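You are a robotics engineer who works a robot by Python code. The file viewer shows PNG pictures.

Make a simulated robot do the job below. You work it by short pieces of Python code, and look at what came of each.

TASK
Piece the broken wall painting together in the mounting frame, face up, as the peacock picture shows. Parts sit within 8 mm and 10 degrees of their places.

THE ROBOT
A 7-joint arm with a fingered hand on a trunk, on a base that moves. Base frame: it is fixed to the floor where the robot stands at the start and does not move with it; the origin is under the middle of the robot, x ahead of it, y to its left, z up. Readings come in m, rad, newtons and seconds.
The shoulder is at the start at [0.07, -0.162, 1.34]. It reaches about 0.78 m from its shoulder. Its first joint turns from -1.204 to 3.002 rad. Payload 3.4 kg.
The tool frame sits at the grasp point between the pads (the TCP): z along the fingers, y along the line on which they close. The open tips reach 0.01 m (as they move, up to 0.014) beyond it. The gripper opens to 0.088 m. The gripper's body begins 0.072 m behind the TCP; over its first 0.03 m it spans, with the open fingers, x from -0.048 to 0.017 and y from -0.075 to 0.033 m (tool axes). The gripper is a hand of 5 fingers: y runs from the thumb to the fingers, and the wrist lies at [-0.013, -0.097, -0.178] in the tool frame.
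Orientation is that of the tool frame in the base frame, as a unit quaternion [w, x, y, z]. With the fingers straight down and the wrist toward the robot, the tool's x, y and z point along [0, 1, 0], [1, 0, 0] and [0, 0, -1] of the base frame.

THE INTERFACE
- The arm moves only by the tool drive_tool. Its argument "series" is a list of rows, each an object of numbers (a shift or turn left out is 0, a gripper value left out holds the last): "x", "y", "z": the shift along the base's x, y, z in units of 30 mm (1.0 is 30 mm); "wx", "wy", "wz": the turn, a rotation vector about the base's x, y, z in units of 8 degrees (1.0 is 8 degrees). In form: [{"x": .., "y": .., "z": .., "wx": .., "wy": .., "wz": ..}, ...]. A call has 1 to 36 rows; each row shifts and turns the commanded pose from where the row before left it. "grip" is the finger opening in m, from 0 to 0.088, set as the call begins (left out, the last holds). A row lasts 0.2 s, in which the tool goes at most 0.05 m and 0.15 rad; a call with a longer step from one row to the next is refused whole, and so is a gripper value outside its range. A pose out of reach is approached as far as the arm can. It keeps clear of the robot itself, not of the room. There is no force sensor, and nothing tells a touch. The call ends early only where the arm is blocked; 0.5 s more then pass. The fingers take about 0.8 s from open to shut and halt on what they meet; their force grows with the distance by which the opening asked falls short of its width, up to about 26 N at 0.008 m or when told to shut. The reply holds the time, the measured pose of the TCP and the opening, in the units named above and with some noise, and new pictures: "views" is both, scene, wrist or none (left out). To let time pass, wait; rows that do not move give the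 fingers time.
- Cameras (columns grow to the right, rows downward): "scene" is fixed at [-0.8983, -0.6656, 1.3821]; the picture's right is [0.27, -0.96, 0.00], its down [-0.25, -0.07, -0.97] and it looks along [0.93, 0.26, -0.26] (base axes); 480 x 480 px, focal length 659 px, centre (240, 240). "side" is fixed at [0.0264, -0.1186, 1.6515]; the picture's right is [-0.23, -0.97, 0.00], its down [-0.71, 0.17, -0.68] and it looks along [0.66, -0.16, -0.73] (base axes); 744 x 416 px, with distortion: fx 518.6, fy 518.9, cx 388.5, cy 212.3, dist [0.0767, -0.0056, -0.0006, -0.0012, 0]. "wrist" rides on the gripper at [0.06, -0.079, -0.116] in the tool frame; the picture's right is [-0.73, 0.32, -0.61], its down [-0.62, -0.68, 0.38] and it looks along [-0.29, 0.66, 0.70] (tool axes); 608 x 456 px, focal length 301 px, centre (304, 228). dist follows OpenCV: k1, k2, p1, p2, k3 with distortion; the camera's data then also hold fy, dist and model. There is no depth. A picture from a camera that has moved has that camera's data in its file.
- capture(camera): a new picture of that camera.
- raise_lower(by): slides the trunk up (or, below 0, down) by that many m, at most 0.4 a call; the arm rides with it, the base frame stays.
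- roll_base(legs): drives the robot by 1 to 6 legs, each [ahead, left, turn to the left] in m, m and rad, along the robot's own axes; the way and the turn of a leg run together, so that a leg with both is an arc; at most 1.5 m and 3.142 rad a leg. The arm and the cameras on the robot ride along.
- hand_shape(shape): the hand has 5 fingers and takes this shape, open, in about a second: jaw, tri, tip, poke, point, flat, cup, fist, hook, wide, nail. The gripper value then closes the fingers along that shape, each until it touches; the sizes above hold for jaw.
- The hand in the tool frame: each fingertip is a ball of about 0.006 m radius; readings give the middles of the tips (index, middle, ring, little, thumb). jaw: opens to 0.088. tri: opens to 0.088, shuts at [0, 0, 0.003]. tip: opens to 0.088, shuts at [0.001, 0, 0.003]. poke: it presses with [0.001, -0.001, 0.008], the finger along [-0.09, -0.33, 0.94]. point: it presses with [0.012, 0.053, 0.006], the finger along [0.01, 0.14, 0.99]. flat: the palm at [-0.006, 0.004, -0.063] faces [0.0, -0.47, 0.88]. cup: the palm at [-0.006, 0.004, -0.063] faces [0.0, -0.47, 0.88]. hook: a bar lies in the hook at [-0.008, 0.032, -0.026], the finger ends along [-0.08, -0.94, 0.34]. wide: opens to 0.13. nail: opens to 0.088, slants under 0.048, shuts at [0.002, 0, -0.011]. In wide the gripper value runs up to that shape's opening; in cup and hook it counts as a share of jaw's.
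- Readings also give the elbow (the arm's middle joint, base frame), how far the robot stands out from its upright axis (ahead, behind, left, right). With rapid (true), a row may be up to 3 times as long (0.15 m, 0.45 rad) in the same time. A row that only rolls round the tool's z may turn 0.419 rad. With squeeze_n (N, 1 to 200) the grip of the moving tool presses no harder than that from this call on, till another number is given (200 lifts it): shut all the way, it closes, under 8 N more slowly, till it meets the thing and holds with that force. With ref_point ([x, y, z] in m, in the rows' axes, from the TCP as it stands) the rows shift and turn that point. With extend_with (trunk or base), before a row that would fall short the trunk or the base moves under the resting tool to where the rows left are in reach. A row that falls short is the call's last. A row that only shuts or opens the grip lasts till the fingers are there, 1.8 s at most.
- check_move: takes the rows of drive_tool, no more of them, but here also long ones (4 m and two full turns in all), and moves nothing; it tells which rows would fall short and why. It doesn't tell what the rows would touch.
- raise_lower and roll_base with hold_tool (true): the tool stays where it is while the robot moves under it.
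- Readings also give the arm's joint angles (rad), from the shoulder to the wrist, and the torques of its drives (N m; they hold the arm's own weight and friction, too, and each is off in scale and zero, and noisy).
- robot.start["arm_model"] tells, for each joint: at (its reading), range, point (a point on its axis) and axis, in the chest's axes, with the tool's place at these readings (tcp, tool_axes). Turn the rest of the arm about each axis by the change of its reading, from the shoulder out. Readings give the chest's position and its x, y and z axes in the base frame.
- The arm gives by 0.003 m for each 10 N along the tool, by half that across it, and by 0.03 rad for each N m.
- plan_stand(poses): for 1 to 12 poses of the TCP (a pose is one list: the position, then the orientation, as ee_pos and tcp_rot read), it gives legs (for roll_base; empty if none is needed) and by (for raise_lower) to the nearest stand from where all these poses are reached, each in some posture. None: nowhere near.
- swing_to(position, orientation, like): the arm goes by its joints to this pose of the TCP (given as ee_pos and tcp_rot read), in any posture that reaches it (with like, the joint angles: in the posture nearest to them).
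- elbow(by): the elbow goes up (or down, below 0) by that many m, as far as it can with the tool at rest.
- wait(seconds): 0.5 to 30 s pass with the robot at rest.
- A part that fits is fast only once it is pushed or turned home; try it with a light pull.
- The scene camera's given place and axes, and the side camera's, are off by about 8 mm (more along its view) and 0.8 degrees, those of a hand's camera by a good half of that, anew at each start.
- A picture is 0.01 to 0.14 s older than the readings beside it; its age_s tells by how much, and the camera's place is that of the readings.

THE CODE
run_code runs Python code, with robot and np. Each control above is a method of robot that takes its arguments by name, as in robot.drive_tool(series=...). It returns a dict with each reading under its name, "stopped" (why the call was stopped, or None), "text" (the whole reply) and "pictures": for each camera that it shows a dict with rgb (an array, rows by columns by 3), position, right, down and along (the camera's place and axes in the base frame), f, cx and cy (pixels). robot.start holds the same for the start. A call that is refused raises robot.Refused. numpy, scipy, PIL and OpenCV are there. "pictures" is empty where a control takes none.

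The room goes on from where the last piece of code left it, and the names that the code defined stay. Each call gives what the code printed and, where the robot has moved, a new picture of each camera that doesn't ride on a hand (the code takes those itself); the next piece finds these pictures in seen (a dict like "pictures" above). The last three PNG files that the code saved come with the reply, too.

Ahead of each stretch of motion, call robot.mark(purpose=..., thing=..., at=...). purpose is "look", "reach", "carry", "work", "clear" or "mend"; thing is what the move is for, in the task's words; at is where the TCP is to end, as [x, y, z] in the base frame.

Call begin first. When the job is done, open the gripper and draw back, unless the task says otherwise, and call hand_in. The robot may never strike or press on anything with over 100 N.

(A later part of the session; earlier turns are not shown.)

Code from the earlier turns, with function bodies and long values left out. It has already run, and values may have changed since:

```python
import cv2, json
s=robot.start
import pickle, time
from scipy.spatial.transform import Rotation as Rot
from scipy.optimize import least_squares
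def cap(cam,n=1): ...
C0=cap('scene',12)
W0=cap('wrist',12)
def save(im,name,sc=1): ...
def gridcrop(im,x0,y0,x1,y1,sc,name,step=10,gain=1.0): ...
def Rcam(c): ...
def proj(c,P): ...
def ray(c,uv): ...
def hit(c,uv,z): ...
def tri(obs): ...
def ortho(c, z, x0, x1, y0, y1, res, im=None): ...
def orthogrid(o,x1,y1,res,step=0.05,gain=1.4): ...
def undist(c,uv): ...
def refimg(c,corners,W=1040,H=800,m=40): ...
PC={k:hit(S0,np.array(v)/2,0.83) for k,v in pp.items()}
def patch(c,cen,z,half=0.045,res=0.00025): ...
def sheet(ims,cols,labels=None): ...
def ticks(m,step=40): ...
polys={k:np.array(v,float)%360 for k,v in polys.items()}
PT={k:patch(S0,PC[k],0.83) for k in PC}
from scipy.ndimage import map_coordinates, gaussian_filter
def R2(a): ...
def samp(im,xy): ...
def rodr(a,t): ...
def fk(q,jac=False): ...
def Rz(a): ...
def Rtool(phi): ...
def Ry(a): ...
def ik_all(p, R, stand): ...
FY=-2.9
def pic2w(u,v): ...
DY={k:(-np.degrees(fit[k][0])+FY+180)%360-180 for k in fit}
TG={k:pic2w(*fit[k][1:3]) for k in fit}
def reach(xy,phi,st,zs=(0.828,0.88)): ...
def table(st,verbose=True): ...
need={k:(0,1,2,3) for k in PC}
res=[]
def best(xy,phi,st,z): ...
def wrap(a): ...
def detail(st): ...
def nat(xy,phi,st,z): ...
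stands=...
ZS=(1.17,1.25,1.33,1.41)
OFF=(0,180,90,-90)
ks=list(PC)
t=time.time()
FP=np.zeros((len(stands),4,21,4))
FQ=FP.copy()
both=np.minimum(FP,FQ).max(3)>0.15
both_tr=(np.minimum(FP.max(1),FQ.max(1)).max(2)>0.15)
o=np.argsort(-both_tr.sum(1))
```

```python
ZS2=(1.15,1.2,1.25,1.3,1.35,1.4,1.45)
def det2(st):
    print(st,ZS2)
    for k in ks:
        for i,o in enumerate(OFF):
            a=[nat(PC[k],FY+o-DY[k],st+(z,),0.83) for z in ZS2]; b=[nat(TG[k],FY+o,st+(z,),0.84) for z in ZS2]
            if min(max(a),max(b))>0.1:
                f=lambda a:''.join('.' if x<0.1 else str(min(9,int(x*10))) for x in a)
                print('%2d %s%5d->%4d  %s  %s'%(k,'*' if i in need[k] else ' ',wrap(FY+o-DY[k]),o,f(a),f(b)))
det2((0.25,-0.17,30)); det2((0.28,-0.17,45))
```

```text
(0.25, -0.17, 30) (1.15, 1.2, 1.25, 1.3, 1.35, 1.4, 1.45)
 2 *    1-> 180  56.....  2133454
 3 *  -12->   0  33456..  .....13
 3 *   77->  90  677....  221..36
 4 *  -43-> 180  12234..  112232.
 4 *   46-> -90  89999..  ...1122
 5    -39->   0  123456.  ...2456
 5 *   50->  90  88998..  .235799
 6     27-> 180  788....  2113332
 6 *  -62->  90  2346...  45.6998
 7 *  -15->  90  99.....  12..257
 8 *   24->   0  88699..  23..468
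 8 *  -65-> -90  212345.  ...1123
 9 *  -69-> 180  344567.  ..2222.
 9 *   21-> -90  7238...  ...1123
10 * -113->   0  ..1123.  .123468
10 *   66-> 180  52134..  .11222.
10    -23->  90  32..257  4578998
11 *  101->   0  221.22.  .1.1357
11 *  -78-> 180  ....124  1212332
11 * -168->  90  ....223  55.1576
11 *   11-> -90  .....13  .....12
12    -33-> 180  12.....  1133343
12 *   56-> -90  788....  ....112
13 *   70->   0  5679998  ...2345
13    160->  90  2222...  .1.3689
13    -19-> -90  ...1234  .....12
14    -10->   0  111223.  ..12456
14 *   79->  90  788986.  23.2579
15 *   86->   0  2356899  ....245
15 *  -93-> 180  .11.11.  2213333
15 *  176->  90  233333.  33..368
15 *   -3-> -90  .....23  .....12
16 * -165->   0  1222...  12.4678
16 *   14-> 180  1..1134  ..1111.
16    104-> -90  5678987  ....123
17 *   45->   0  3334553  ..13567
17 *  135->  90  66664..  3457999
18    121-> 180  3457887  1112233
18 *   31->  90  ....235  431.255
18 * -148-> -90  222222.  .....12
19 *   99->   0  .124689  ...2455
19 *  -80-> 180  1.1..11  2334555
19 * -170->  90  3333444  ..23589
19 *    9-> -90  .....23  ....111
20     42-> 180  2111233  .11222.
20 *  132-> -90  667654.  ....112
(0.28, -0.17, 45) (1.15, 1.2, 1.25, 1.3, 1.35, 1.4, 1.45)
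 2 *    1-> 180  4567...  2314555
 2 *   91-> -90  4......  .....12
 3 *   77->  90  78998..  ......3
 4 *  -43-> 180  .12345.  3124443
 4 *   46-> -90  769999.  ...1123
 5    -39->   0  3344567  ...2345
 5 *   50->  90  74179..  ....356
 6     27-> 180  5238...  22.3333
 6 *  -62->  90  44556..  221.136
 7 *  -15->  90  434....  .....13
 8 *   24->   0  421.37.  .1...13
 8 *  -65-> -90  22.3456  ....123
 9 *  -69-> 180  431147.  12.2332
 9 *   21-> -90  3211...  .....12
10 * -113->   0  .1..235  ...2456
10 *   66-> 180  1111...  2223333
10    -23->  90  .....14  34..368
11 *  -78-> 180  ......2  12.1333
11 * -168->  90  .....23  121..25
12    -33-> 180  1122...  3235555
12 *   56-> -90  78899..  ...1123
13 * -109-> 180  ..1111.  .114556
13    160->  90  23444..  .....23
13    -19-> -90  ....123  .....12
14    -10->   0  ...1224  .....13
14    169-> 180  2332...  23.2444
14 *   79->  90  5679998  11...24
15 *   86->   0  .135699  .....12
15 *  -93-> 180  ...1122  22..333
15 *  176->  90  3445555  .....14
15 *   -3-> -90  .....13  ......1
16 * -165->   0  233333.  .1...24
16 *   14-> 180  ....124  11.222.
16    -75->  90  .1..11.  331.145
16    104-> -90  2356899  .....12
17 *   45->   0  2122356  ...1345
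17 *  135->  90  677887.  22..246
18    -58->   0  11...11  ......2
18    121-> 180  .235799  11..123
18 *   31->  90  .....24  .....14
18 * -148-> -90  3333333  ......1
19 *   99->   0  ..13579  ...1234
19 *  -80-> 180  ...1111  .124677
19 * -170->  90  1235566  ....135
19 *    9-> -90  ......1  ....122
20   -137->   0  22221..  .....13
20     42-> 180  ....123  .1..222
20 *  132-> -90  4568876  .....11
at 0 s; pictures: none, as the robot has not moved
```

```python
near=[8,10,11,13,14,15,16,17,18,19,20]
sc=[]
for si,st in enumerate(stands):
    for zi in range(4):
        m=np.minimum(FP[si,zi],FQ[si,zi]).max(1)
        sc.append((sum(min(m[k],0.3) if m[k]>0 else 0 for k in near),st,ZS[zi],[(k,round(m[k],2)) for k in ks if m[k]>0.1]))
sc.sort(key=lambda x:-x[0])
for x in sc[:8]: print(x)
det2((0.12,-0.08,10))
```

```text
(np.float64(3.1430450682195703), (0.25, -0.12, 45), 1.41, [(4, np.float64(0.26)), (8, np.float64(0.37)), (10, np.float64(0.52)), (11, np.float64(0.29)), (13, np.float64(0.2)), (14, np.float64(0.3)), (15, np.float64(0.32)), (16, np.float64(0.3)), (17, np.float64(0.52)), (18, np.float64(0.31)), (19, np.float64(0.32)), (20, np.float64(0.26))])
(np.float64(3.0914587018930084), (0.25, -0.24, 45), 1.41, [(8, np.float64(0.4)), (9, np.float64(0.3)), (10, np.float64(0.31)), (11, np.float64(0.28)), (13, np.float64(0.43)), (14, np.float64(0.48)), (15, np.float64(0.35)), (16, np.float64(0.26)), (17, np.float64(0.57)), (18, np.float64(0.29)), (19, np.float64(0.53)), (20, np.float64(0.16))])
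(np.float64(3.036466543765487), (0.25, -0.18, 45), 1.41, [(8, np.float64(0.28)), (10, np.float64(0.4)), (11, np.float64(0.27)), (13, np.float64(0.33)), (14, np.float64(0.34)), (15, np.float64(0.29)), (16, np.float64(0.18)), (17, np.float64(0.53)), (18, np.float64(0.31)), (19, np.float64(0.53)), (20, np.float64(0.21))])
(np.float64(2.9818461691383464), (0.3, -0.18, 30), 1.41, [(3, np.float64(0.13)), (4, np.float64(0.43)), (8, np.float64(0.51)), (9, np.float64(0.37)), (10, np.float64(0.31)), (11, np.float64(0.33)), (13, np.float64(0.41)), (14, np.float64(0.6)), (15, np.float64(0.47)), (16, np.float64(0.2)), (17, np.float64(0.48)), (18, np.float64(0.26)), (19, np.float64(0.47)), (20, np.float64(0.12))])
(np.float64(2.9395975290603547), (0.25, -0.12, 30), 1.41, [(8, np.float64(0.34)), (10, np.float64(0.45)), (11, np.float64(0.27)), (13, np.float64(0.48)), (14, np.float64(0.69)), (15, np.float64(0.39)), (17, np.float64(0.67)), (18, np.float64(0.46)), (19, np.float64(0.52)), (20, np.float64(0.27))])
(np.float64(2.905328640524947), (0.2, -0.06, 30), 1.33, [(8, np.float64(0.35)), (10, np.float64(0.41)), (11, np.float64(0.15)), (13, np.float64(0.18)), (14, np.float64(0.41)), (15, np.float64(0.31)), (16, np.float64(0.23)), (17, np.float64(0.64)), (18, np.float64(0.26)), (19, np.float64(0.43)), (20, np.float64(0.29))])
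(np.float64(2.8304038878332656), (0.2, -0.12, 30), 1.33, [(8, np.float64(0.26)), (10, np.float64(0.32)), (11, np.float64(0.16)), (13, np.float64(0.39)), (14, np.float64(0.53)), (15, np.float64(0.29)), (16, np.float64(0.11)), (17, np.float64(0.58)), (18, np.float64(0.31)), (19, np.float64(0.39)), (20, np.float64(0.2))])
(np.float64(2.7843252566962575), (0.25, -0.12, 15), 1.33, [(3, np.float64(0.12)), (4, np.float64(0.2)), (8, np.float64(0.88)), (9, np.float64(0.14)), (10, np.float64(0.27)), (11, np.float64(0.26)), (13, np.float64(0.37)), (14, np.float64(0.7)), (15, np.float64(0.54)), (17, np.float64(0.47)), (18, np.float64(0.22)), (19, np.float64(0.36)), (20, np.float64(0.14))])
(0.12, -0.08, 10) (1.15, 1.2, 1.25, 1.3, 1.35, 1.4, 1.45)
10 * -113->   0  .1.....  566789.
10    -23->  90  7999...  333....
11 *   11-> -90  75.79..  ..1234.
13 *   70->   0  777....  1244579
13    -19-> -90  3344...  ...1122
14    -10->   0  333....  3467899
14 *   79->  90  65.....  45555..
15 *   86->   0  67777..  4568999
15 *   -3-> -90  2233455  ..1123.
16    104-> -90  6666...  .122...
17 *   45->   0  66654..  4567899
18    -58->   0  .....1.  5689999
18 *   31->  90  3334566  222....
19 *   99->   0  5677887  1223468
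19 *  -80-> 180  .....12  .1121..
19 * -170->  90  11111..  5678887
19 *    9-> -90  1122467  ....112
20 *  132-> -90  5544...  ..223..
at 0 s; pictures: none, as the robot has not moved
```

```python
ZS3=(1.15,1.22,1.3,1.38,1.44)
out=[]
for bx in (0.22,0.25,0.28,0.31):
  for by in (-0.2,-0.16,-0.12,-0.08):
    if np.hypot(0.48-bx,0.095-by)<0.3: continue
    for h in (20,30,40,50):
        st=(bx,by,h); m={}
        for k in ks:
            m[k]=max(min(max(nat(PC[k],FY+OFF[i]-DY[k],st+(z,),0.83) for z in ZS3),max(nat(TG[k],FY+OFF[i],st+(z,),0.84) for z in ZS3[2:])) for i in need[k])
        p1=max(nat(PC[1],-2,st+(z,),0.83) for z in ZS3); q1=max(nat(TG[1],FY,st+(z,),0.84) for z in ZS3)
        w=sorted((round(float(v),2),k) for k,v in m.items() if k!=1)
        out.append((w[0][0]+w[1][0]+w[2][0],st,w[:5],round(p1,2),round(q1,2)))
out.sort(key=lambda x:-x[0])
for x in out[:22]: print(x)
```

```text
(0.8799999999999999, (0.25, -0.12, 30), [(0.29, 12), (0.29, 16), (0.3, 4), (0.31, 9), (0.31, 11)], -1, np.float64(0.31))
(0.8699999999999999, (0.25, -0.16, 40), [(0.29, 9), (0.29, 12), (0.29, 20), (0.32, 11), (0.32, 16)], np.float64(0.52), np.float64(0.24))
(0.8500000000000001, (0.22, -0.2, 50), [(0.25, 16), (0.3, 4), (0.3, 12), (0.31, 9), (0.31, 11)], -1, np.float64(0.23))
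(0.8300000000000001, (0.22, -0.16, 40), [(0.23, 16), (0.29, 12), (0.31, 4), (0.31, 11), (0.32, 9)], -1, np.float64(0.28))
(0.8200000000000001, (0.28, -0.16, 40), [(0.22, 20), (0.29, 12), (0.31, 9), (0.33, 11), (0.33, 13)], np.float64(0.57), np.float64(0.2))
(0.81, (0.25, -0.2, 50), [(0.26, 20), (0.27, 3), (0.28, 9), (0.29, 7), (0.3, 12)], np.float64(0.49), np.float64(-0.42))
(0.79, (0.25, -0.2, 40), [(0.25, 20), (0.26, 16), (0.28, 12), (0.29, 9), (0.33, 11)], -1, np.float64(0.28))
(0.78, (0.22, -0.2, 40), [(0.19, 16), (0.29, 20), (0.3, 4), (0.31, 9), (0.31, 11)], -1, np.float64(0.34))
(0.75, (0.25, -0.16, 50), [(0.22, 18), (0.26, 20), (0.27, 12), (0.28, 7), (0.29, 9)], np.float64(0.62), np.float64(-0.4))
(0.75, (0.28, -0.16, 30), [(0.22, 12), (0.24, 20), (0.29, 16), (0.3, 9), (0.34, 11)], np.float64(0.49), np.float64(0.28))
(0.74, (0.22, -0.16, 30), [(0.18, 16), (0.26, 12), (0.3, 4), (0.3, 11), (0.33, 9)], -1, np.float64(0.44))
(0.74, (0.28, -0.2, 40), [(0.2, 20), (0.23, 12), (0.31, 3), (0.31, 11), (0.31, 16)], np.float64(0.46), np.float64(0.23))
(0.72, (0.25, -0.16, 30), [(0.21, 12), (0.23, 16), (0.28, 20), (0.3, 4), (0.3, 9)], -1, np.float64(0.34))
(0.71, (0.28, -0.2, 30), [(0.21, 20), (0.24, 12), (0.26, 18), (0.3, 16), (0.35, 9)], -1, np.float64(0.32))
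(0.7, (0.25, -0.2, 30), [(0.22, 12), (0.23, 16), (0.25, 20), (0.28, 4), (0.3, 9)], -1, np.float64(0.42))
(0.68, (0.28, -0.16, 20), [(0.2, 12), (0.23, 16), (0.25, 20), (0.29, 9), (0.29, 18)], -1, np.float64(0.43))
(0.66, (0.28, -0.2, 20), [(0.15, 12), (0.23, 20), (0.28, 16), (0.29, 4), (0.31, 9)], -1, np.float64(0.53))
(0.65, (0.25, -0.12, 20), [(0.2, 16), (0.21, 12), (0.24, 4), (0.3, 11), (0.33, 9)], -1, np.float64(0.49))
(0.63, (0.25, -0.16, 20), [(0.17, 16), (0.22, 12), (0.24, 4), (0.29, 20), (0.31, 9)], -1, np.float64(0.59))
(0.63, (0.31, -0.16, 40), [(0.15, 20), (0.21, 13), (0.27, 3), (0.27, 12), (0.28, 7)], np.float64(0.48), -1)
(0.61, (0.31, -0.2, 20), [(0.16, 12), (0.19, 20), (0.26, 18), (0.29, 13), (0.33, 16)], -1, np.float64(0.36))
(0.57, (0.31, -0.16, 20), [(0.15, 12), (0.2, 20), (0.22, 18), (0.28, 16), (0.35, 4)], -1, np.float64(0.32))
at 0 s; pictures: none, as the robot has not moved
```

```python
VIEWS=[]
def rd(r):
    global ST
    ST=r
    return r
def Rq(q): return Rot.from_quat([q[1],q[2],q[3],q[0]]).as_matrix()
robot.mark(purpose='reach',thing='the fragments of the wall painting',at=[0.84,-0.365,1.08])
r=rd(robot.hand_shape(shape='tri')); print(r['text'])
W0b=cap('wrist',4); W0b['tcp']=np.array(r['ee_pos']); W0b['R']=Rq(r['tcp_rot'])
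r=rd(robot.roll_base(legs=[[0.10,-0.11,0.33]])); print(r['text'])
W1=cap('wrist',6); S1=cap('side',4); C1=cap('scene',3)
W1['tcp']=np.array(r['ee_pos']); W1['R']=Rq(r['tcp_rot'])
for c in (W1,S1,C1): print({a:b for a,b in c.items() if a!='rgb'})
save(W1['rgb']*1.4,'a.png',2)
```

```text
time_s: 0.9
ee_pos: [0.3269, -0.5218, 1.0808]
tcp_rot: [0.001, 0.708, 0.707, 0.001]
grip_width: 0.0864
shape: tri
fingertips: [[0.007, 0.0494, 0.002], [-0.0068, 0.0496, 0.0029], [-0.0207, -0.0075, -0.0423], [-0.0312, -0.007, -0.0473], [-0.0005, -0.05, 0.0009]]
joint angles: [1.251, 1.909, -1.66, 1.751, 1.808, -0.538, -0.309]
joint torques: [1.51, 3.92, 5.37, -0.27, 0.16, 0.42, 0.03]
elbow: [-0.0031, -0.4637, 1.3591]
trunk travel left (down, up): [-0.826, 0.114]
robot x, y, heading: [0.0002, 0.0005, -0.002]
stands out: [0.39, 0.261, 0.261, 0.58]
chest position: [-0.0011, -0.0047, 1.3395]
chest axes: [[1.0, 0.0, 0.0004], [0.0, 1.0, 0.0027], [-0.0004, -0.0027, 1.0]]
time_s: 2.8
ee_pos: [0.5972, -0.478, 1.0788]
tcp_rot: [-0.002, 0.581, 0.814, 0.001]
grip_width: 0.0864
shape: tri
fingertips: [[0.007, 0.0494, 0.002], [-0.0068, 0.0496, 0.0029], [-0.0212, -0.0058, -0.046], [-0.0305, -0.007, -0.0516], [-0.0005, -0.05, 0.0009]]
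joint angles: [1.251, 1.908, -1.66, 1.751, 1.81, -0.538, -0.309]
joint torques: [0.69, 4.46, 5.64, -0.05, 0.11, 0.4, 0.07]
elbow: [0.2646, -0.531, 1.3595]
trunk travel left (down, up): [-0.826, 0.114]
robot x, y, heading: [0.116, -0.093, 0.326]
stands out: [0.391, 0.261, 0.261, 0.581]
chest position: [0.1186, -0.0961, 1.3394]
chest axes: [[0.9453, 0.3261, -0.0006], [-0.3261, 0.9453, 0.0034], [0.0017, -0.0031, 1.0]]
{'position': array([ 0.5016, -0.4482,  1.1943]), 'right': array([ 0.542 , -0.5831,  0.6052]), 'down': array([-0.441 , -0.8103, -0.3859]), 'along': array([ 0.7153, -0.0578, -0.6963]), 'f': 301.1, 'cx': 304.0, 'cy': 228.0, 'age_s': 0.104, 'std': np.float32(4.8607855), 'tcp': array([ 0.5972, -0.478 ,  1.0788]), 'R': array([[-0.325 ,  0.9457, -0.0021],
       [ 0.9457,  0.325 ,  0.004 ],
       [ 0.0044, -0.0007, -1.    ]])}
{'position': array([ 0.0264, -0.1186,  1.6515]), 'right': array([-0.2293, -0.9734,  0.    ]), 'down': array([-0.7125,  0.1678, -0.6813]), 'along': array([ 0.6632, -0.1562, -0.732 ]), 'f': 518.6, 'cx': 388.5, 'cy': 212.3, 'fy': 518.9, 'dist': array([ 0.0767, -0.0056, -0.0006, -0.0012,  0.    ]), 'model': 'radial', 'age_s': 0.097, 'std': np.float32(0.62098837)}
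{'position': array([-0.8983, -0.6656,  1.3821]), 'right': array([ 0.2677, -0.9635,  0.    ]), 'down': array([-0.2461, -0.0684, -0.9668]), 'along': array([ 0.9315,  0.2588, -0.2554]), 'f': 659.4, 'cx': 240.0, 'cy': 240.0, 'age_s': 0.129, 'std': np.float32(0.54110706)}
at 3 s; pictures: scene, side, a.png
```

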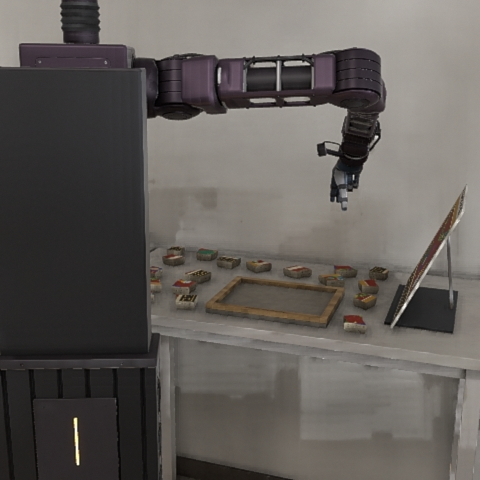

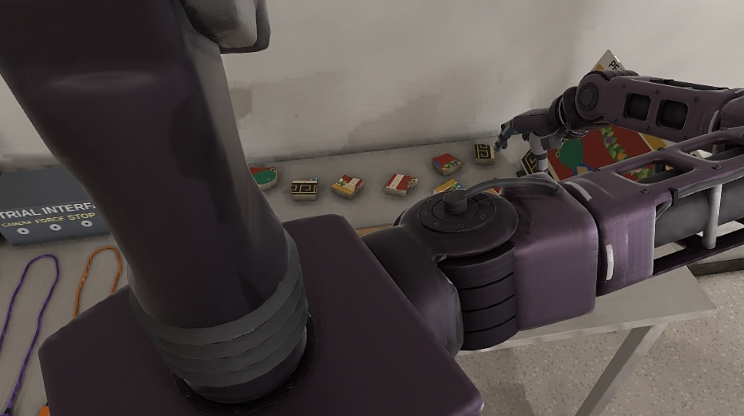

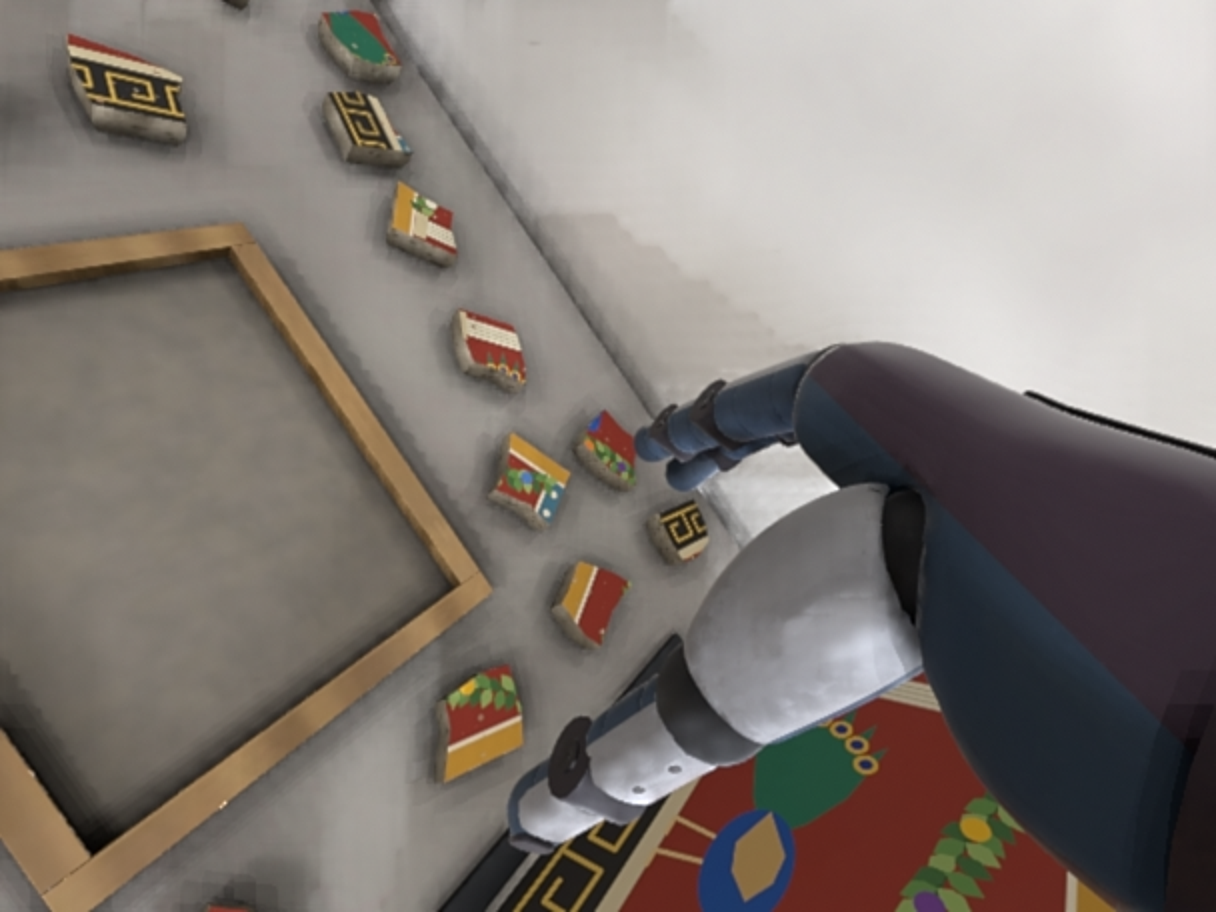

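```python
def inrobot(c,x,y,h):
    c=dict(c); Rb=Rz(h)
    c['position']=Rb.T@(c['position']-[x,y,0])
    for k in('right','down','along'): c[k]=Rb.T@c[k]
    return c
Ca=inrobot(C0,0,0,0); Cb=inrobot(C1,0.116,-0.093,0.326)
for a,b in [((57,365),(160,334)),((15,395),(156,360)),((27,67),(145,69))]:
    P=tri([(Ca,a),(Cb,b)]); print(P,proj(Ca,P),proj(Cb,P))
gridcrop(C0['rgb'],0,300,120,480,5,'a.png',gain=2.5);gridcrop(C1['rgb'],80,300,200,480,5,'b.png',gain=2.5)
```

```text
[-0.0628 -0.1365  0.9287] [ 57.0321 365.6959] [159.8755 333.3959]
[-0.175  -0.137   0.9331] [ 15.0452 396.7335] [155.683  358.5169]
[-0.0655 -0.1273  1.3788] [27.0887 68.2123] [144.9671  67.9304]
at 3 s; pictures: a.png, b.png
```

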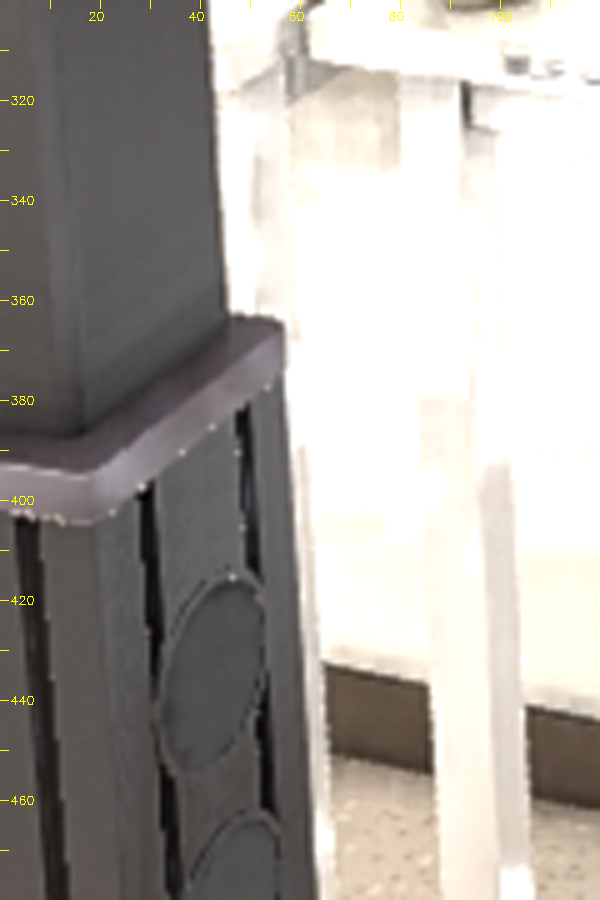

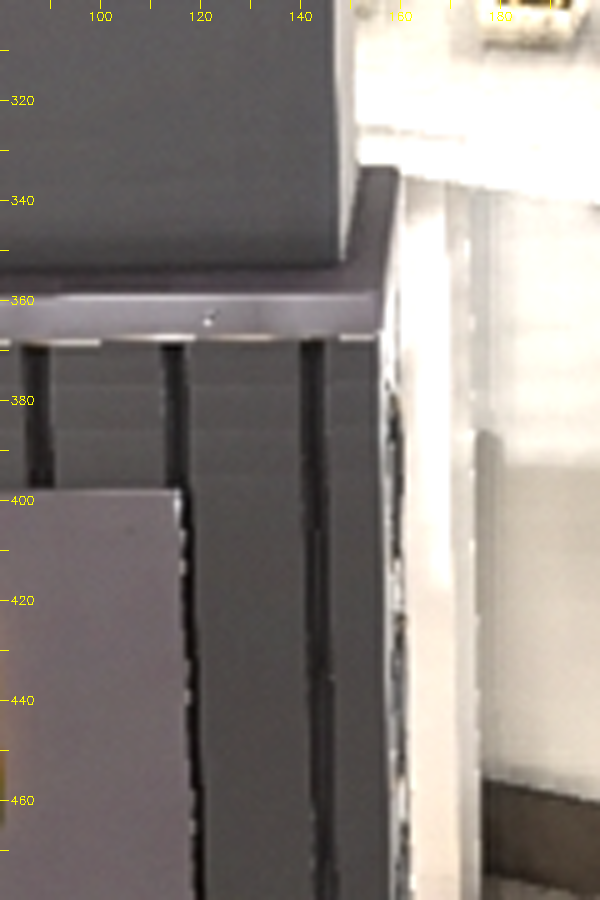

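```python
def leg_to(x,y,h):
    x0,y0,h0=ST['robot x, y, heading']; th=np.radians(h)-h0
    d=R2(h0).T@np.array([x-x0,y-y0])
    V=np.eye(2) if abs(th)<1e-4 else np.array([[np.sin(th),-(1-np.cos(th))],[1-np.cos(th),np.sin(th)]])/th
    a=np.linalg.solve(V,d); return [float(a[0]),float(a[1]),float(th)]
L=leg_to(0.26,-0.155,38); print(L)
r=rd(robot.roll_base(legs=[L])); print(r['text'])
def look(n=3,name=None):
    ps=[robot.capture(camera='wrist')['pictures']['wrist'] for i in range(n)]
    c=dict(ps[-1]); c['rgb']=np.mean([p['rgb'].astype(np.float32) for p in ps],0)
    c['allpos']=np.array([p['position'] for p in ps]); c['allR']=np.array([Rcam(p) for p in ps])
    c['tcp']=np.array(ST['ee_pos']); c['R']=Rq(ST['tcp_rot']); c['tips']=np.array(ST['fingertips']); c['q']=np.array(ST['joint angles']); c['name']=name
    c['grip']=ST['grip_width']; c['chest']=np.array(ST['chest position']); c['chestR']=np.array(ST['chest axes']).T
    VIEWS.append(c); return c
W2=look(5,'stand')
print(W2['allpos'],W2['allR'][:,2])
save(W2['rgb']*1.4,'a.png',2)
```

```text
[0.09777379531671597, -0.12350932558684755, 0.33722511575784525]
time_s: 4.7
ee_pos: [0.8405, -0.3623, 1.0791]
tcp_rot: [-0.001, 0.438, 0.899, 0.0]
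grip_width: 0.0864
shape: tri
fingertips: [[0.007, 0.0494, 0.002], [-0.0068, 0.0496, 0.0029], [-0.0212, -0.0058, -0.046], [-0.0305, -0.007, -0.0516], [-0.0005, -0.05, 0.0009]]
joint angles: [1.251, 1.908, -1.66, 1.751, 1.81, -0.538, -0.309]
joint torques: [0.97, 4.53, 5.62, -0.05, 0.05, 0.42, 0.05]
elbow: [0.5432, -0.52, 1.3598]
trunk travel left (down, up): [-0.826, 0.114]
robot x, y, heading: [0.2596, -0.1542, 0.669]
stands out: [0.391, 0.261, 0.261, 0.581]
chest position: [0.2651, -0.1564, 1.3395]
chest axes: [[0.787, 0.6169, -0.0005], [-0.6169, 0.787, 0.0036], [0.0026, -0.0025, 1.0]]
[[ 0.7429 -0.3646  1.1939]
 [ 0.7429 -0.3646  1.1939]
 [ 0.7429 -0.3646  1.1939]
 [ 0.7429 -0.3646  1.1939]
 [ 0.7429 -0.3646  1.1939]] [[ 0.694   0.1782 -0.6976]
 [ 0.694   0.1782 -0.6976]
 [ 0.694   0.1782 -0.6976]
 [ 0.694   0.1782 -0.6976]
 [ 0.694   0.1782 -0.6976]]
at 5 s; pictures: scene, side, a.png
```

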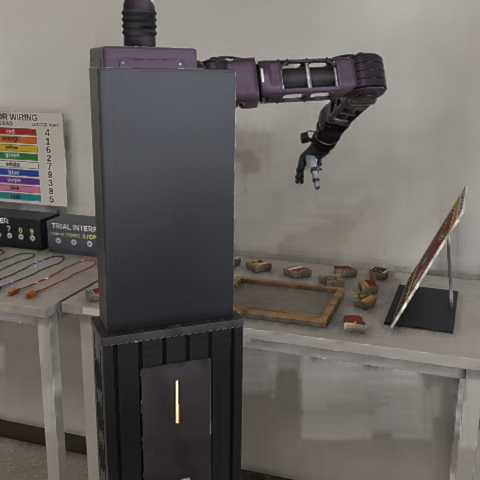

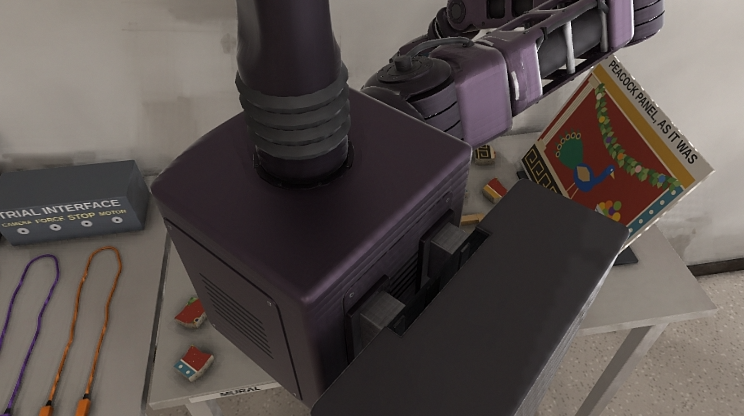

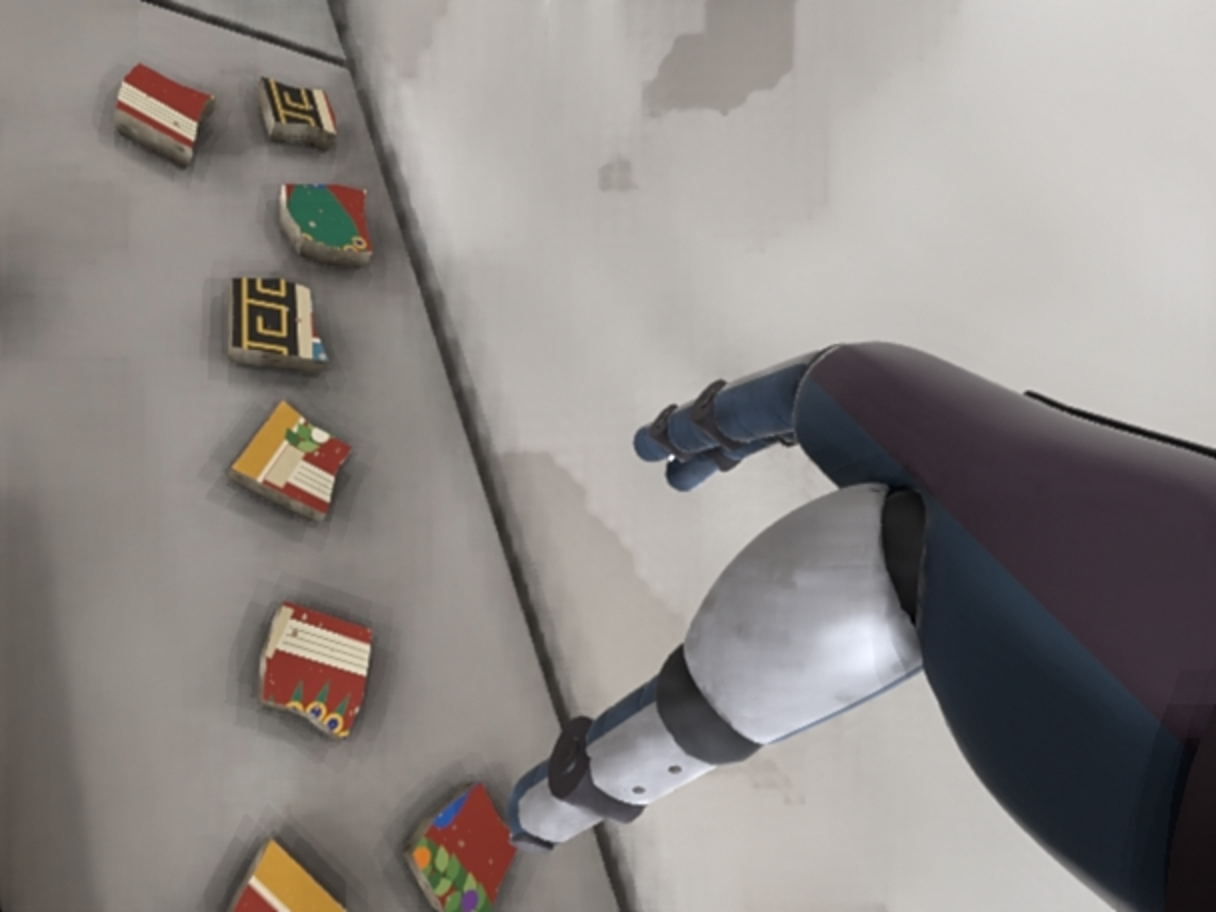

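```python
for c in (W0b,W1,W2):
    print(c['R'].T@(c['position']-c['tcp']), (Rcam(c)@c['R']).ravel())
W0['name']='w0'; W1['name']='w1'; W0['tcp']=np.array(s['ee_pos']); W0['R']=Rq(s['tcp_rot'])
VIEWS[:0]=[W0,W1]
# piece models: local frame (a,b) in m, equal to base x,y offsets at the start; patch pixel (col,row) <-> a=(180-row)*res, b=(180-col)*res
RES=0.00025
def px2loc(p): p=np.asarray(p,float); return np.stack([(180-p[...,1])*RES,(180-p[...,0])*RES],-1)
def loc2px(l): l=np.asarray(l,float); return np.stack([180-l[...,1]/RES,180-l[...,0]/RES],-1)
MOD={k:{'tex':PT[k].copy(),'poly':px2loc(polys[k]),'blur':4.0} for k in ks}
POSE={k:np.array([PC[k][0],PC[k][1],0.83,0.0]) for k in ks}   # x,y,z(top),yaw
def l2w(pose,l):
    l=np.asarray(l,float); xy=l@R2(pose[3]).T+pose[:2]
    return np.concatenate([xy,np.full(xy.shape[:-1]+(1,),pose[2])],-1)
GG=px2loc(np.stack(np.meshgrid(np.arange(360)+.5,np.arange(360)+.5),-1))
def warp(c,P):
    uv=proj(c,P).astype(np.float32)-0.5
    im=cv2.remap(c['rgb'].astype(np.float32),uv[...,0],uv[...,1],cv2.INTER_CUBIC,borderValue=(0,0,0))
    H,W=c['rgb'].shape[:2]
    ok=(uv[...,0]>1)&(uv[...,0]<W-2)&(uv[...,1]>1)&(uv[...,1]<H-2)&(((P-c['position'])@c['along'])>0)
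    if c.get('hmask') is not None:
        ok&=cv2.remap(c['hmask'],uv[...,0],uv[...,1],cv2.INTER_NEAREST)==0
    return im,ok
def pmask(k,er=0.001):
    m=np.zeros((360,360),np.uint8); cv2.fillPoly(m,[np.round((loc2px(MOD[k]['poly'])-.5)*8).astype(np.int32)],1,shift=3)
    n=int(round(abs(er)/RES))
    if n: m=(cv2.erode if er>0 else cv2.dilate)(m,cv2.getStructuringElement(cv2.MORPH_ELLIPSE,(2*n+1,2*n+1)))
    return m>0
# hand mask for the open tri hand
hm=np.zeros((456,608),np.uint8)
cv2.fillPoly(hm,[np.array([(312,215),(335,195),(412,166),(460,168),(608,220),(608,456),(530,456),(462,385),(445,355),(385,382),(320,415),(270,432),(250,420),(250,392),(288,352),(335,320),(345,285),(385,250),(345,252),(328,245),(314,230)])],1)
for c in VIEWS: c['hmask']=hm
ims=[];lab=[]
for c in VIEWS:
    for k in ks:
        im,ok=warp(c,l2w(POSE[k],GG)); m=pmask(k)
        if ok[m].mean()>0.8:
            im=np.ascontiguousarray(np.clip(im*1.5,0,255).astype(np.uint8)); cv2.polylines(im,[loc2px(MOD[k]['poly']).astype(np.int32)],True,(0,255,255),1)
            ims.append(cv2.resize(im,(240,240))); lab.append('%s %d'%(c['name'],k))
save(sheet(ims,6,lab),'a.png')
```

```text
[ 0.0596 -0.0808 -0.115 ] [-0.7269  0.3252 -0.6049 -0.6239 -0.6808  0.3837 -0.2871  0.6563  0.6978]
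[ 0.0598 -0.0808 -0.1152] [-0.7249  0.3226 -0.6086 -0.6247 -0.6802  0.3836 -0.2902  0.6583  0.6946]
[ 0.0585 -0.0784 -0.1146] [-0.7269  0.3231 -0.606  -0.6231 -0.6812  0.3843 -0.2887  0.6569  0.6965]
at 5 s; pictures: a.png
```

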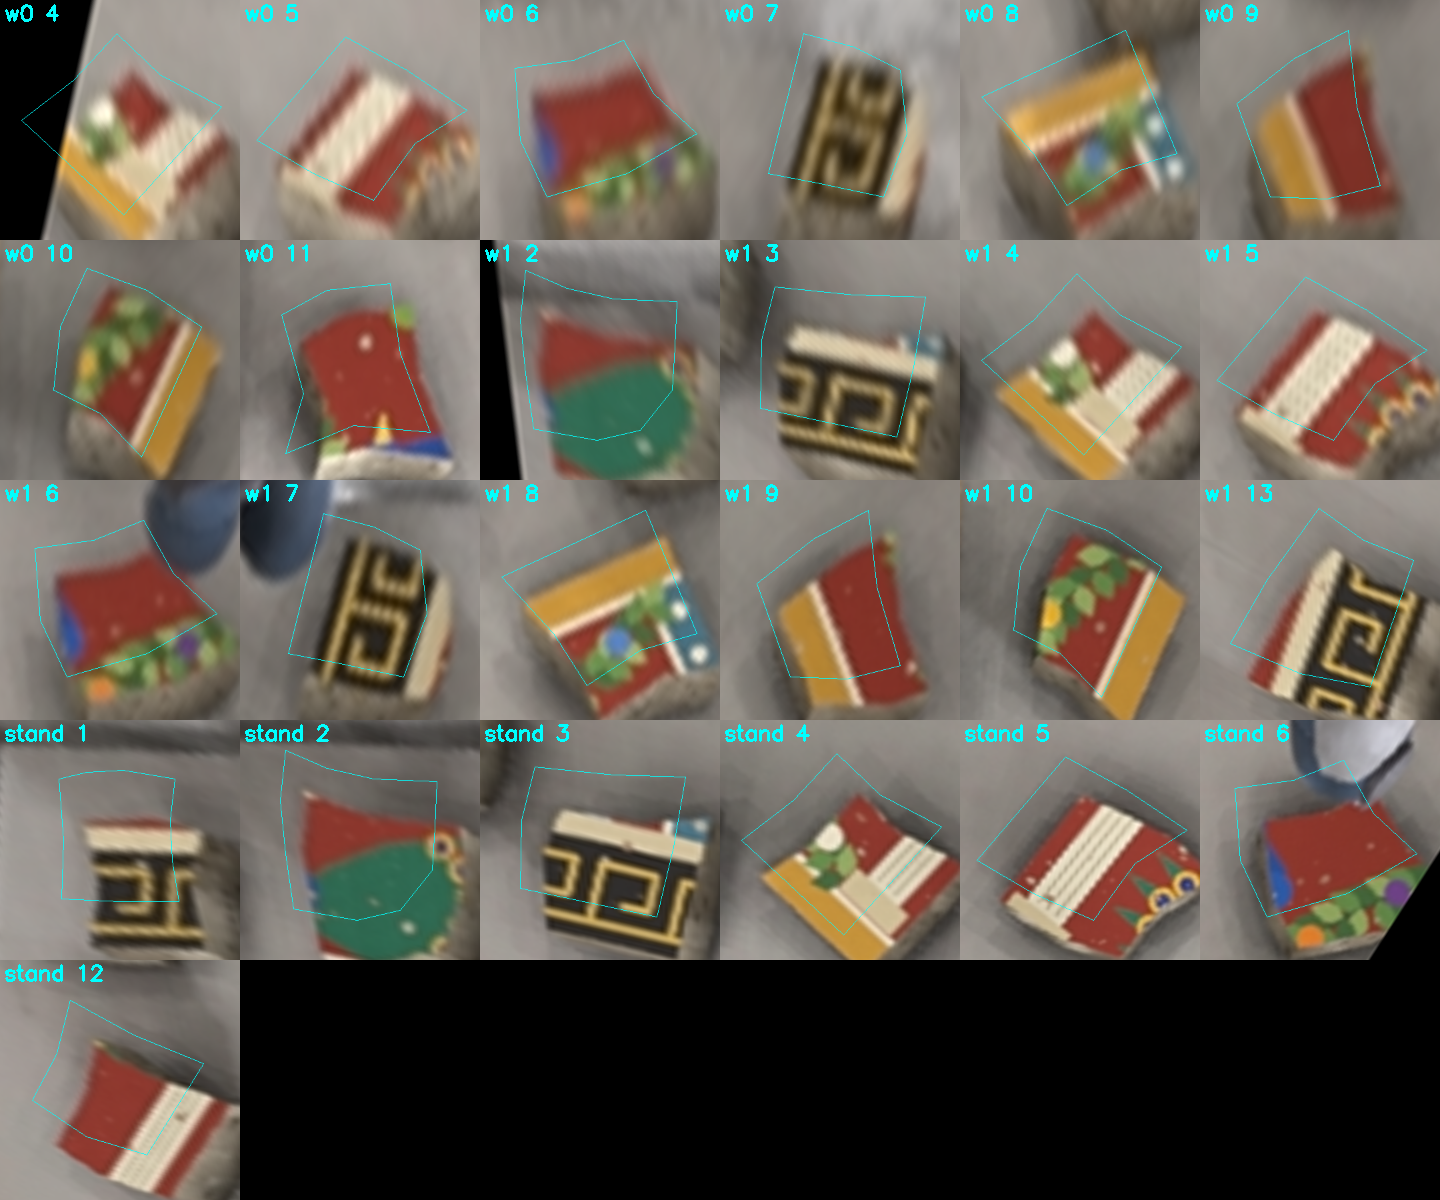

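```python
def viewblur(c,P):
    # size of a camera pixel on the face, in model pixels
    d=P-c['position']; z=d@Rcam(c)[2]; r=np.linalg.norm(d)
    return z/c['f']*np.sqrt(z/r/abs(d[2]/r))/RES
def align(c,k,pose,search=0.0,angs=(0,),er=0.0008,zfree=False,minvis=0.45,l2wf=None,p0=None):
    """fit pose (x,y,yaw; z fixed) of piece k in view c. returns pose, rms, visible share"""
    M=MOD[k]; pose=np.array(pose,float); m=pmask(k,er)
    if M.get('ok') is not None: m=m&M['ok']
    vb=viewblur(c,pose[:3])*0.62; mb=M['blur']; tb=np.hypot(max(vb,mb),1.2)
    tex=gaussian_filter(M['tex'],(np.sqrt(tb**2-mb**2),)*2+(0,)); sv=np.sqrt(tb**2-vb**2)
    if search>0:
        n=int(search/RES/2); g=px2loc(np.stack(np.meshgrid(np.arange(-2*n,360+2*n,2)+1.,np.arange(-2*n,360+2*n,2)+1.),-1))
        t=cv2.resize(tex,(180,180),interpolation=cv2.INTER_AREA); mm=m[::2,::2].astype(np.float32); bestv=None
        for a in angs:
            pz=pose+[0,0,0,np.radians(a)]
            im,ok=warp(c,l2w(pz,g)); im=gaussian_filter(im,(sv/2,sv/2,0)); o=ok.astype(np.float32)
            cc=lambda A,B: cv2.matchTemplate(np.ascontiguousarray(A,np.float32),np.ascontiguousarray(B,np.float32),cv2.TM_CCORR)
            it=cc(im*o[...,None],t*mm[...,None]); ii=cc((im**2).sum(-1)*o,mm); tt=cc(o,(t**2).sum(-1)*mm); nn=cc(o,mm)
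            e=1-it**2/np.maximum(ii*tt,1); e[nn<minvis*mm.sum()]=9; e=e*(1+0.5*(1-nn/mm.sum()))
            j,i=np.unravel_index(e.argmin(),e.shape)
            if bestv is None or e.min()<bestv[0]:
                d=np.array([-(j-n)*2*RES,-(i-n)*2*RES]); bestv=(e.min(),np.r_[l2w(pz,d),pz[3]])
        pose=bestv[1]
    sel=m.copy(); sel[1::2]=False; sel[:,1::2]=False
    for it in range(3):
        im,ok=warp(c,l2w(pose,GG)); im=gaussian_filter(im,(sv,sv,0))
        ok=cv2.erode(ok.astype(np.uint8),np.ones((7,7),np.uint8))>0
        ss=sel&ok; vis=ss.sum()/sel.sum()
        if vis<minvis: return None,99,vis
        L=GG[ss]; val=tex[ss]
        def f(p):
            q=L@R2(p[2]/30).T+p[:2]/1000
            v=samp(im,loc2px(q))
            sh=(1+p[7]*L[:,:1]*10+p[8]*L[:,1:]*10)
            return (v*p[3:6]*sh+p[6]*10-val).ravel()
        g0=val.mean(0)/im[ss].mean(0)
        r=least_squares(f,np.r_[0,0,0,g0,0,0,0],loss='soft_l1',f_scale=6,diff_step=None,x_scale=1,max_nfev=25)
        p=r.x; pose=np.r_[l2w(pose,p[:2]/1000),pose[3]+p[2]/30]
        if np.abs(p[:3]).max()<0.1: break
    return pose,float(np.sqrt(np.mean(r.fun**2))),vis
OBS=[]   # (view, piece, state id, pixel points)
STATE={k:0 for k in ks}; SP={(k,0):POSE[k].copy() for k in ks}
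LP=np.array([[.015,0],[-.0075,.013],[-.0075,-.013]])
def addobs(c,k,pose,rms,vis):
    OBS.append(dict(c=c,k=k,st=STATE[k],uv=proj(c,l2w(pose,LP)),rms=rms,vis=vis,sig=max(1,MOD[k]['blur']/(viewblur(c,pose[:3])*0.62))))
t=time.time()
for c in VIEWS:
    for k in ks:
        g=POSE[k]+[-0.012,-0.008,0,0]
        im,ok=warp(c,l2w(g,GG))
        if ok[pmask(k)].mean()>0.8:
            p,rms,vis=align(c,k,g,search=0.012)
            if p is not None:
                print(c['name'],k,(p-POSE[k])*[1000,1000,1000,57.3],round(rms,1),round(vis,2)); addobs(c,k,p,rms,vis)
print(time.time()-t)
```

```text
w0 4 [-13.0145  -5.6928   0.      -0.0254] 7.3 0.95
w0 5 [-10.9945  -5.5081   0.       0.1564] 6.7 1.0
w0 6 [-8.9999 -6.4848  0.      0.3226] 4.4 1.0
w0 7 [-7.0237 -7.4219  0.     -0.0864] 5.9 1.0
w0 8 [-9.0163 -6.0305  0.      0.0472] 6.3 1.0
w0 9 [-7.0522 -7.5775  0.     -0.0082] 3.2 1.0
w0 10 [-7.9208 -7.4214  0.     -0.3052] 3.9 1.0
w0 11 [-9.042  -7.8343  0.      0.246 ] 5.6 1.0
w1 2 [-16.0272  -7.4716   0.       0.8457] 4.1 1.0
w1 3 [-14.2637  -6.002    0.       0.8717] 13.1 1.0
w1 4 [-13.5     -6.0304   0.       0.0119] 8.5 1.0
w1 5 [-11.6166  -6.5141   0.       0.4888] 7.8 1.0
w1 6 [-10.0012  -7.9441   0.       0.036 ] 4.6 0.86
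w1 7 [-8.5497 -9.4296  0.     -0.0169] 7.6 0.97
w1 8 [-10.9973  -7.5168   0.       0.1621] 6.3 1.0
w1 9 [-9.5152 -8.999   0.      0.0104] 4.1 1.0
w1 10 [-11.5054  -9.0244   0.      -0.0913] 5.6 1.0
w1 13 [-14.5195  -6.0032   0.      -0.044 ] 11.5 1.0
stand 1 [-17.6641 -10.0055   0.       0.1542] 12.0 1.0
stand 2 [-16.4511  -9.0561   0.      -0.1639] 5.1 1.0
stand 3 [-15.5055  -8.0119   0.       0.1593] 15.8 1.0
stand 4 [-14.9847  -8.4328   0.       0.0077] 8.4 1.0
stand 5 [-14.4484  -8.954    0.      -0.0072] 8.9 1.0
stand 6 [-13.0004 -10.9796   0.       0.0466] 6.8 0.9
stand 12 [-16.4992  -9.4979   0.      -0.0039] 6.0 1.0
29.58158588409424
at 5 s; pictures: none, as the robot has not moved
```

```python
def rm(im,px):
    px=(px-0.5).astype(np.float32); n=len(px); pad=(-n)%1000
    px=np.concatenate([px,np.zeros((pad,2),np.float32)]).reshape(-1,1000,2)
    return cv2.remap(im,px[...,0],px[...,1],cv2.INTER_LINEAR,borderMode=cv2.BORDER_REPLICATE).reshape(-1,3)[:n].astype(float)
def gb(im,s): return im if s<0.3 else cv2.GaussianBlur(im,(0,0),float(s))
def coarse(c,k,pose,tex,m,sv,search,angs,minvis):
    n=int(search/RES/2); g=px2loc(np.stack(np.meshgrid(np.arange(-2*n,360+2*n,2)+1.,np.arange(-2*n,360+2*n,2)+1.),-1))
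    t=cv2.resize(tex,(180,180),interpolation=cv2.INTER_AREA); mm=m[::2,::2].astype(np.float32); bestv=None
    cc=lambda A,B: cv2.matchTemplate(np.ascontiguousarray(A,np.float32),np.ascontiguousarray(B,np.float32),cv2.TM_CCORR)
    for a in angs:
        pz=pose+[0,0,0,np.radians(a)]
        im,ok=warp(c,l2w(pz,g)); im=gb(im,sv/2); o=ok.astype(np.float32)
        it=cc(im*o[...,None],t*mm[...,None]); ii=cc((im**2).sum(-1)*o,mm); tt=cc(o,(t**2).sum(-1)*mm); nn=cc(o,mm)
        e=1-it**2/np.maximum(ii*tt,1); e[nn<minvis*mm.sum()]=9; e=e*(1+0.5*(1-nn/mm.sum()))
        j,i=np.unravel_index(e.argmin(),e.shape)
        if bestv is None or e.min()<bestv[0]:
            d=np.array([-(j-n)*2*RES,-(i-n)*2*RES]); bestv=(e.min(),np.r_[l2w(pz,d),pz[3]])
    return bestv[1]
def align(c,k,pose,search=0.0,angs=(0,),er=0.0005,minvis=0.45,affine=False):
    M=MOD[k]; pose=np.array(pose,float); m=pmask(k,er)
    if M.get('ok') is not None: m=m&M['ok']
    vb=viewblur(c,pose[:3])*0.62; mb=M['blur']; tb=np.hypot(max(vb,mb),1.2)
    tex=gb(M['tex'],np.sqrt(tb**2-mb**2)); sv=np.sqrt(tb**2-vb**2)
    if search>0: pose=coarse(c,k,pose,tex,m,sv,search,angs,minvis)
    sel=m.copy(); sel[1::2]=False; sel[:,1::2]=False
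    im,ok=warp(c,l2w(pose,GG)); im=gb(im,sv)
    ok=cv2.erode(ok.astype(np.uint8),np.ones((9,9),np.uint8))>0
    ss=sel&ok; vis=ss.sum()/sel.sum()
    if vis<minvis: return None,99,vis
    L=GG[ss]; val=tex[ss].astype(float)
    ga=-cv2.Sobel(im,cv2.CV_32F,0,1,ksize=3)/8/RES; gbb=-cv2.Sobel(im,cv2.CV_32F,1,0,ksize=3)/8/RES
    t=np.zeros(2); th=0.; w=np.ones(len(L)); A=np.zeros((2,2))
    for it in range(40):
        q=L@(R2(th)+A).T+t; px=loc2px(q); v=rm(im,px); da=rm(ga,px); db=rm(gbb,px)
        B=np.zeros((len(L),3,8))
        for ch in range(3): B[:,ch,ch]=v[:,ch]; B[:,ch,3+ch]=1
        B[:,:,6]=v*L[:,:1]*10; B[:,:,7]=v*L[:,1:]*10
        Bw=(B*w[:,None,None]).reshape(-1,8); Bf=B.reshape(-1,8)
        reg=np.diag([0,0,0,1,1,1,300,300])*len(L)*0.03
        g=np.linalg.solve(Bw.T@Bf+reg,Bw.T@val.ravel()); res=val-B@g
        e=np.sqrt((res**2).mean(1)); sc=max(4,2*np.median(e)); w=1/(1+(e/sc)**2)
        da*=g[:3]; db*=g[:3]; qq=q-t
        cols=[da,db,-da*qq[:,1:]+db*qq[:,:1]]
        if affine: cols+=[da*L[:,:1],db*L[:,1:],da*L[:,1:]+db*L[:,:1]]
        J=np.concatenate([np.stack(cols,-1),B],-1); n=len(cols)
        Jw=(J*w[:,None,None]).reshape(-1,n+8); H=Jw.T@J.reshape(-1,n+8); H[n:,n:]+=reg
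        d=np.linalg.solve(H,Jw.T@res.ravel())
        t+=d[:2]; th+=d[2]
        if affine: A+=[[d[3],d[5]],[d[5],d[4]]]
        if np.abs(d[:2]).max()<4e-6 and abs(d[2])<2e-4: break
    align.pts=l2w(pose,LP@(R2(th)+A).T+t); align.A=A
    pose=np.r_[l2w(pose,t),pose[3]+th]
    return pose,float(np.sqrt(np.mean(e**2))),vis
def addobs(c,k,rms,vis):
    OBS.append(dict(c=c,k=k,st=STATE[k],uv=proj(c,align.pts),rms=rms,vis=vis,sig=max(1,MOD[k]['blur']/(viewblur(c,align.pts.mean(0))*0.62))))
OBS=[]
t=time.time()
for c in VIEWS:
    for k in ks:
        g=POSE[k]+[-0.012,-0.008,0,0]
        im,ok=warp(c,l2w(g,GG))
        if ok[pmask(k)].mean()>0.8:
            p,rms,vis=align(c,k,g,search=0.012,affine=True)
            if p is not None:
                print(c['name'],k,(p-POSE[k])*[1000,1000,1000,57.3],round(rms,1),round(vis,2),align.A.ravel()); addobs(c,k,rms,vis)
print(time.time()-t)
```

```text
w0 4 [-13.1294  -5.6637   0.       0.046 ] 7.4 0.94 [-0.0076 -0.0004 -0.0004  0.0051]
w0 5 [-10.9441  -5.7082   0.       1.1582] 6.5 1.0 [-0.0134  0.0136  0.0136  0.0128]
w0 6 [-9.103  -6.3659  0.      1.2214] 3.9 1.0 [-0.0513 -0.0172 -0.0172 -0.0044]
w0 7 [-7.211  -7.3762  0.      0.2271] 5.8 1.0 [-0.0085 -0.0083 -0.0083  0.0089]
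w0 8 [-9.1665 -6.0139  0.      0.3237] 6.1 1.0 [ 0.0025 -0.014  -0.014   0.0056]
w0 9 [-7.6321 -7.6433  0.     -0.294 ] 3.1 1.0 [-0.031  -0.0048 -0.0048 -0.0134]
w0 10 [-7.795  -7.4193  0.     -0.1238] 3.9 1.0 [ 0.0063 -0.0048 -0.0048  0.012 ]
w0 11 [-9.1597 -7.8667  0.      0.2286] 5.9 1.0 [-0.0025  0.0056  0.0056  0.0252]
w1 2 [-16.0667  -7.4439   0.       0.1242] 3.7 1.0 [-0.0151 -0.0118 -0.0118 -0.0321]
w1 3 [-14.3749  -6.081    0.       0.1957] 12.3 1.0 [-0.0201 -0.0048 -0.0048 -0.0124]
w1 4 [-13.3173  -5.9589   0.      -0.0183] 8.4 1.0 [ 0.0097 -0.0025 -0.0025  0.0101]
w1 5 [-11.879   -6.5215   0.       0.5523] 7.2 1.0 [0.0118 0.013  0.013  0.0208]
w1 6 [-10.0255  -7.5724   0.       0.7953] 4.4 0.85 [-0.0053 -0.0066 -0.0066  0.0088]
w1 7 [-8.6477 -9.3313  0.     -0.0839] 7.2 0.96 [ 0.0094 -0.0037 -0.0037  0.0144]
w1 8 [-11.0482  -7.4449   0.       0.0182] 6.1 1.0 [ 0.0089 -0.0099 -0.0099  0.012 ]
w1 9 [-9.7672 -9.2964  0.      0.3733] 4.0 1.0 [ 0.0261 -0.0014 -0.0014  0.0198]
w1 10 [-11.5829  -8.9389   0.      -0.0099] 5.2 1.0 [ 0.0184 -0.009  -0.009   0.0222]
w1 13 [-14.5645  -6.0699   0.      -0.2464] 11.0 1.0 [-0.0139  0.0004  0.0004 -0.0112]
stand 1 [-17.7028 -10.1739   0.       0.4855] 11.3 1.0 [-0.0021 -0.0012 -0.0012 -0.0484]
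stand 2 [-16.3787  -9.133    0.      -0.3369] 5.1 1.0 [ 0.0014 -0.0053 -0.0053 -0.0242]
stand 3 [-15.5289  -8.0373   0.      -0.0928] 14.9 1.0 [-0.0222 -0.0027 -0.0027 -0.0028]
stand 4 [-14.9061  -8.2689   0.       0.1212] 8.2 1.0 [0.0142 0.0001 0.0001 0.0124]
stand 5 [-14.4798  -9.0572   0.      -0.0174] 8.6 1.0 [0.0075 0.0145 0.0145 0.0135]
stand 6 [-12.922  -10.9563   0.       0.6205] 6.7 0.89 [0.0141 0.0091 0.0091 0.0201]
stand 12 [-16.4744  -9.346    0.      -0.2254] 5.9 1.0 [0.0154 0.0014 0.0014 0.0067]
5.318994522094727
at 5 s; pictures: none, as the robot has not moved
```

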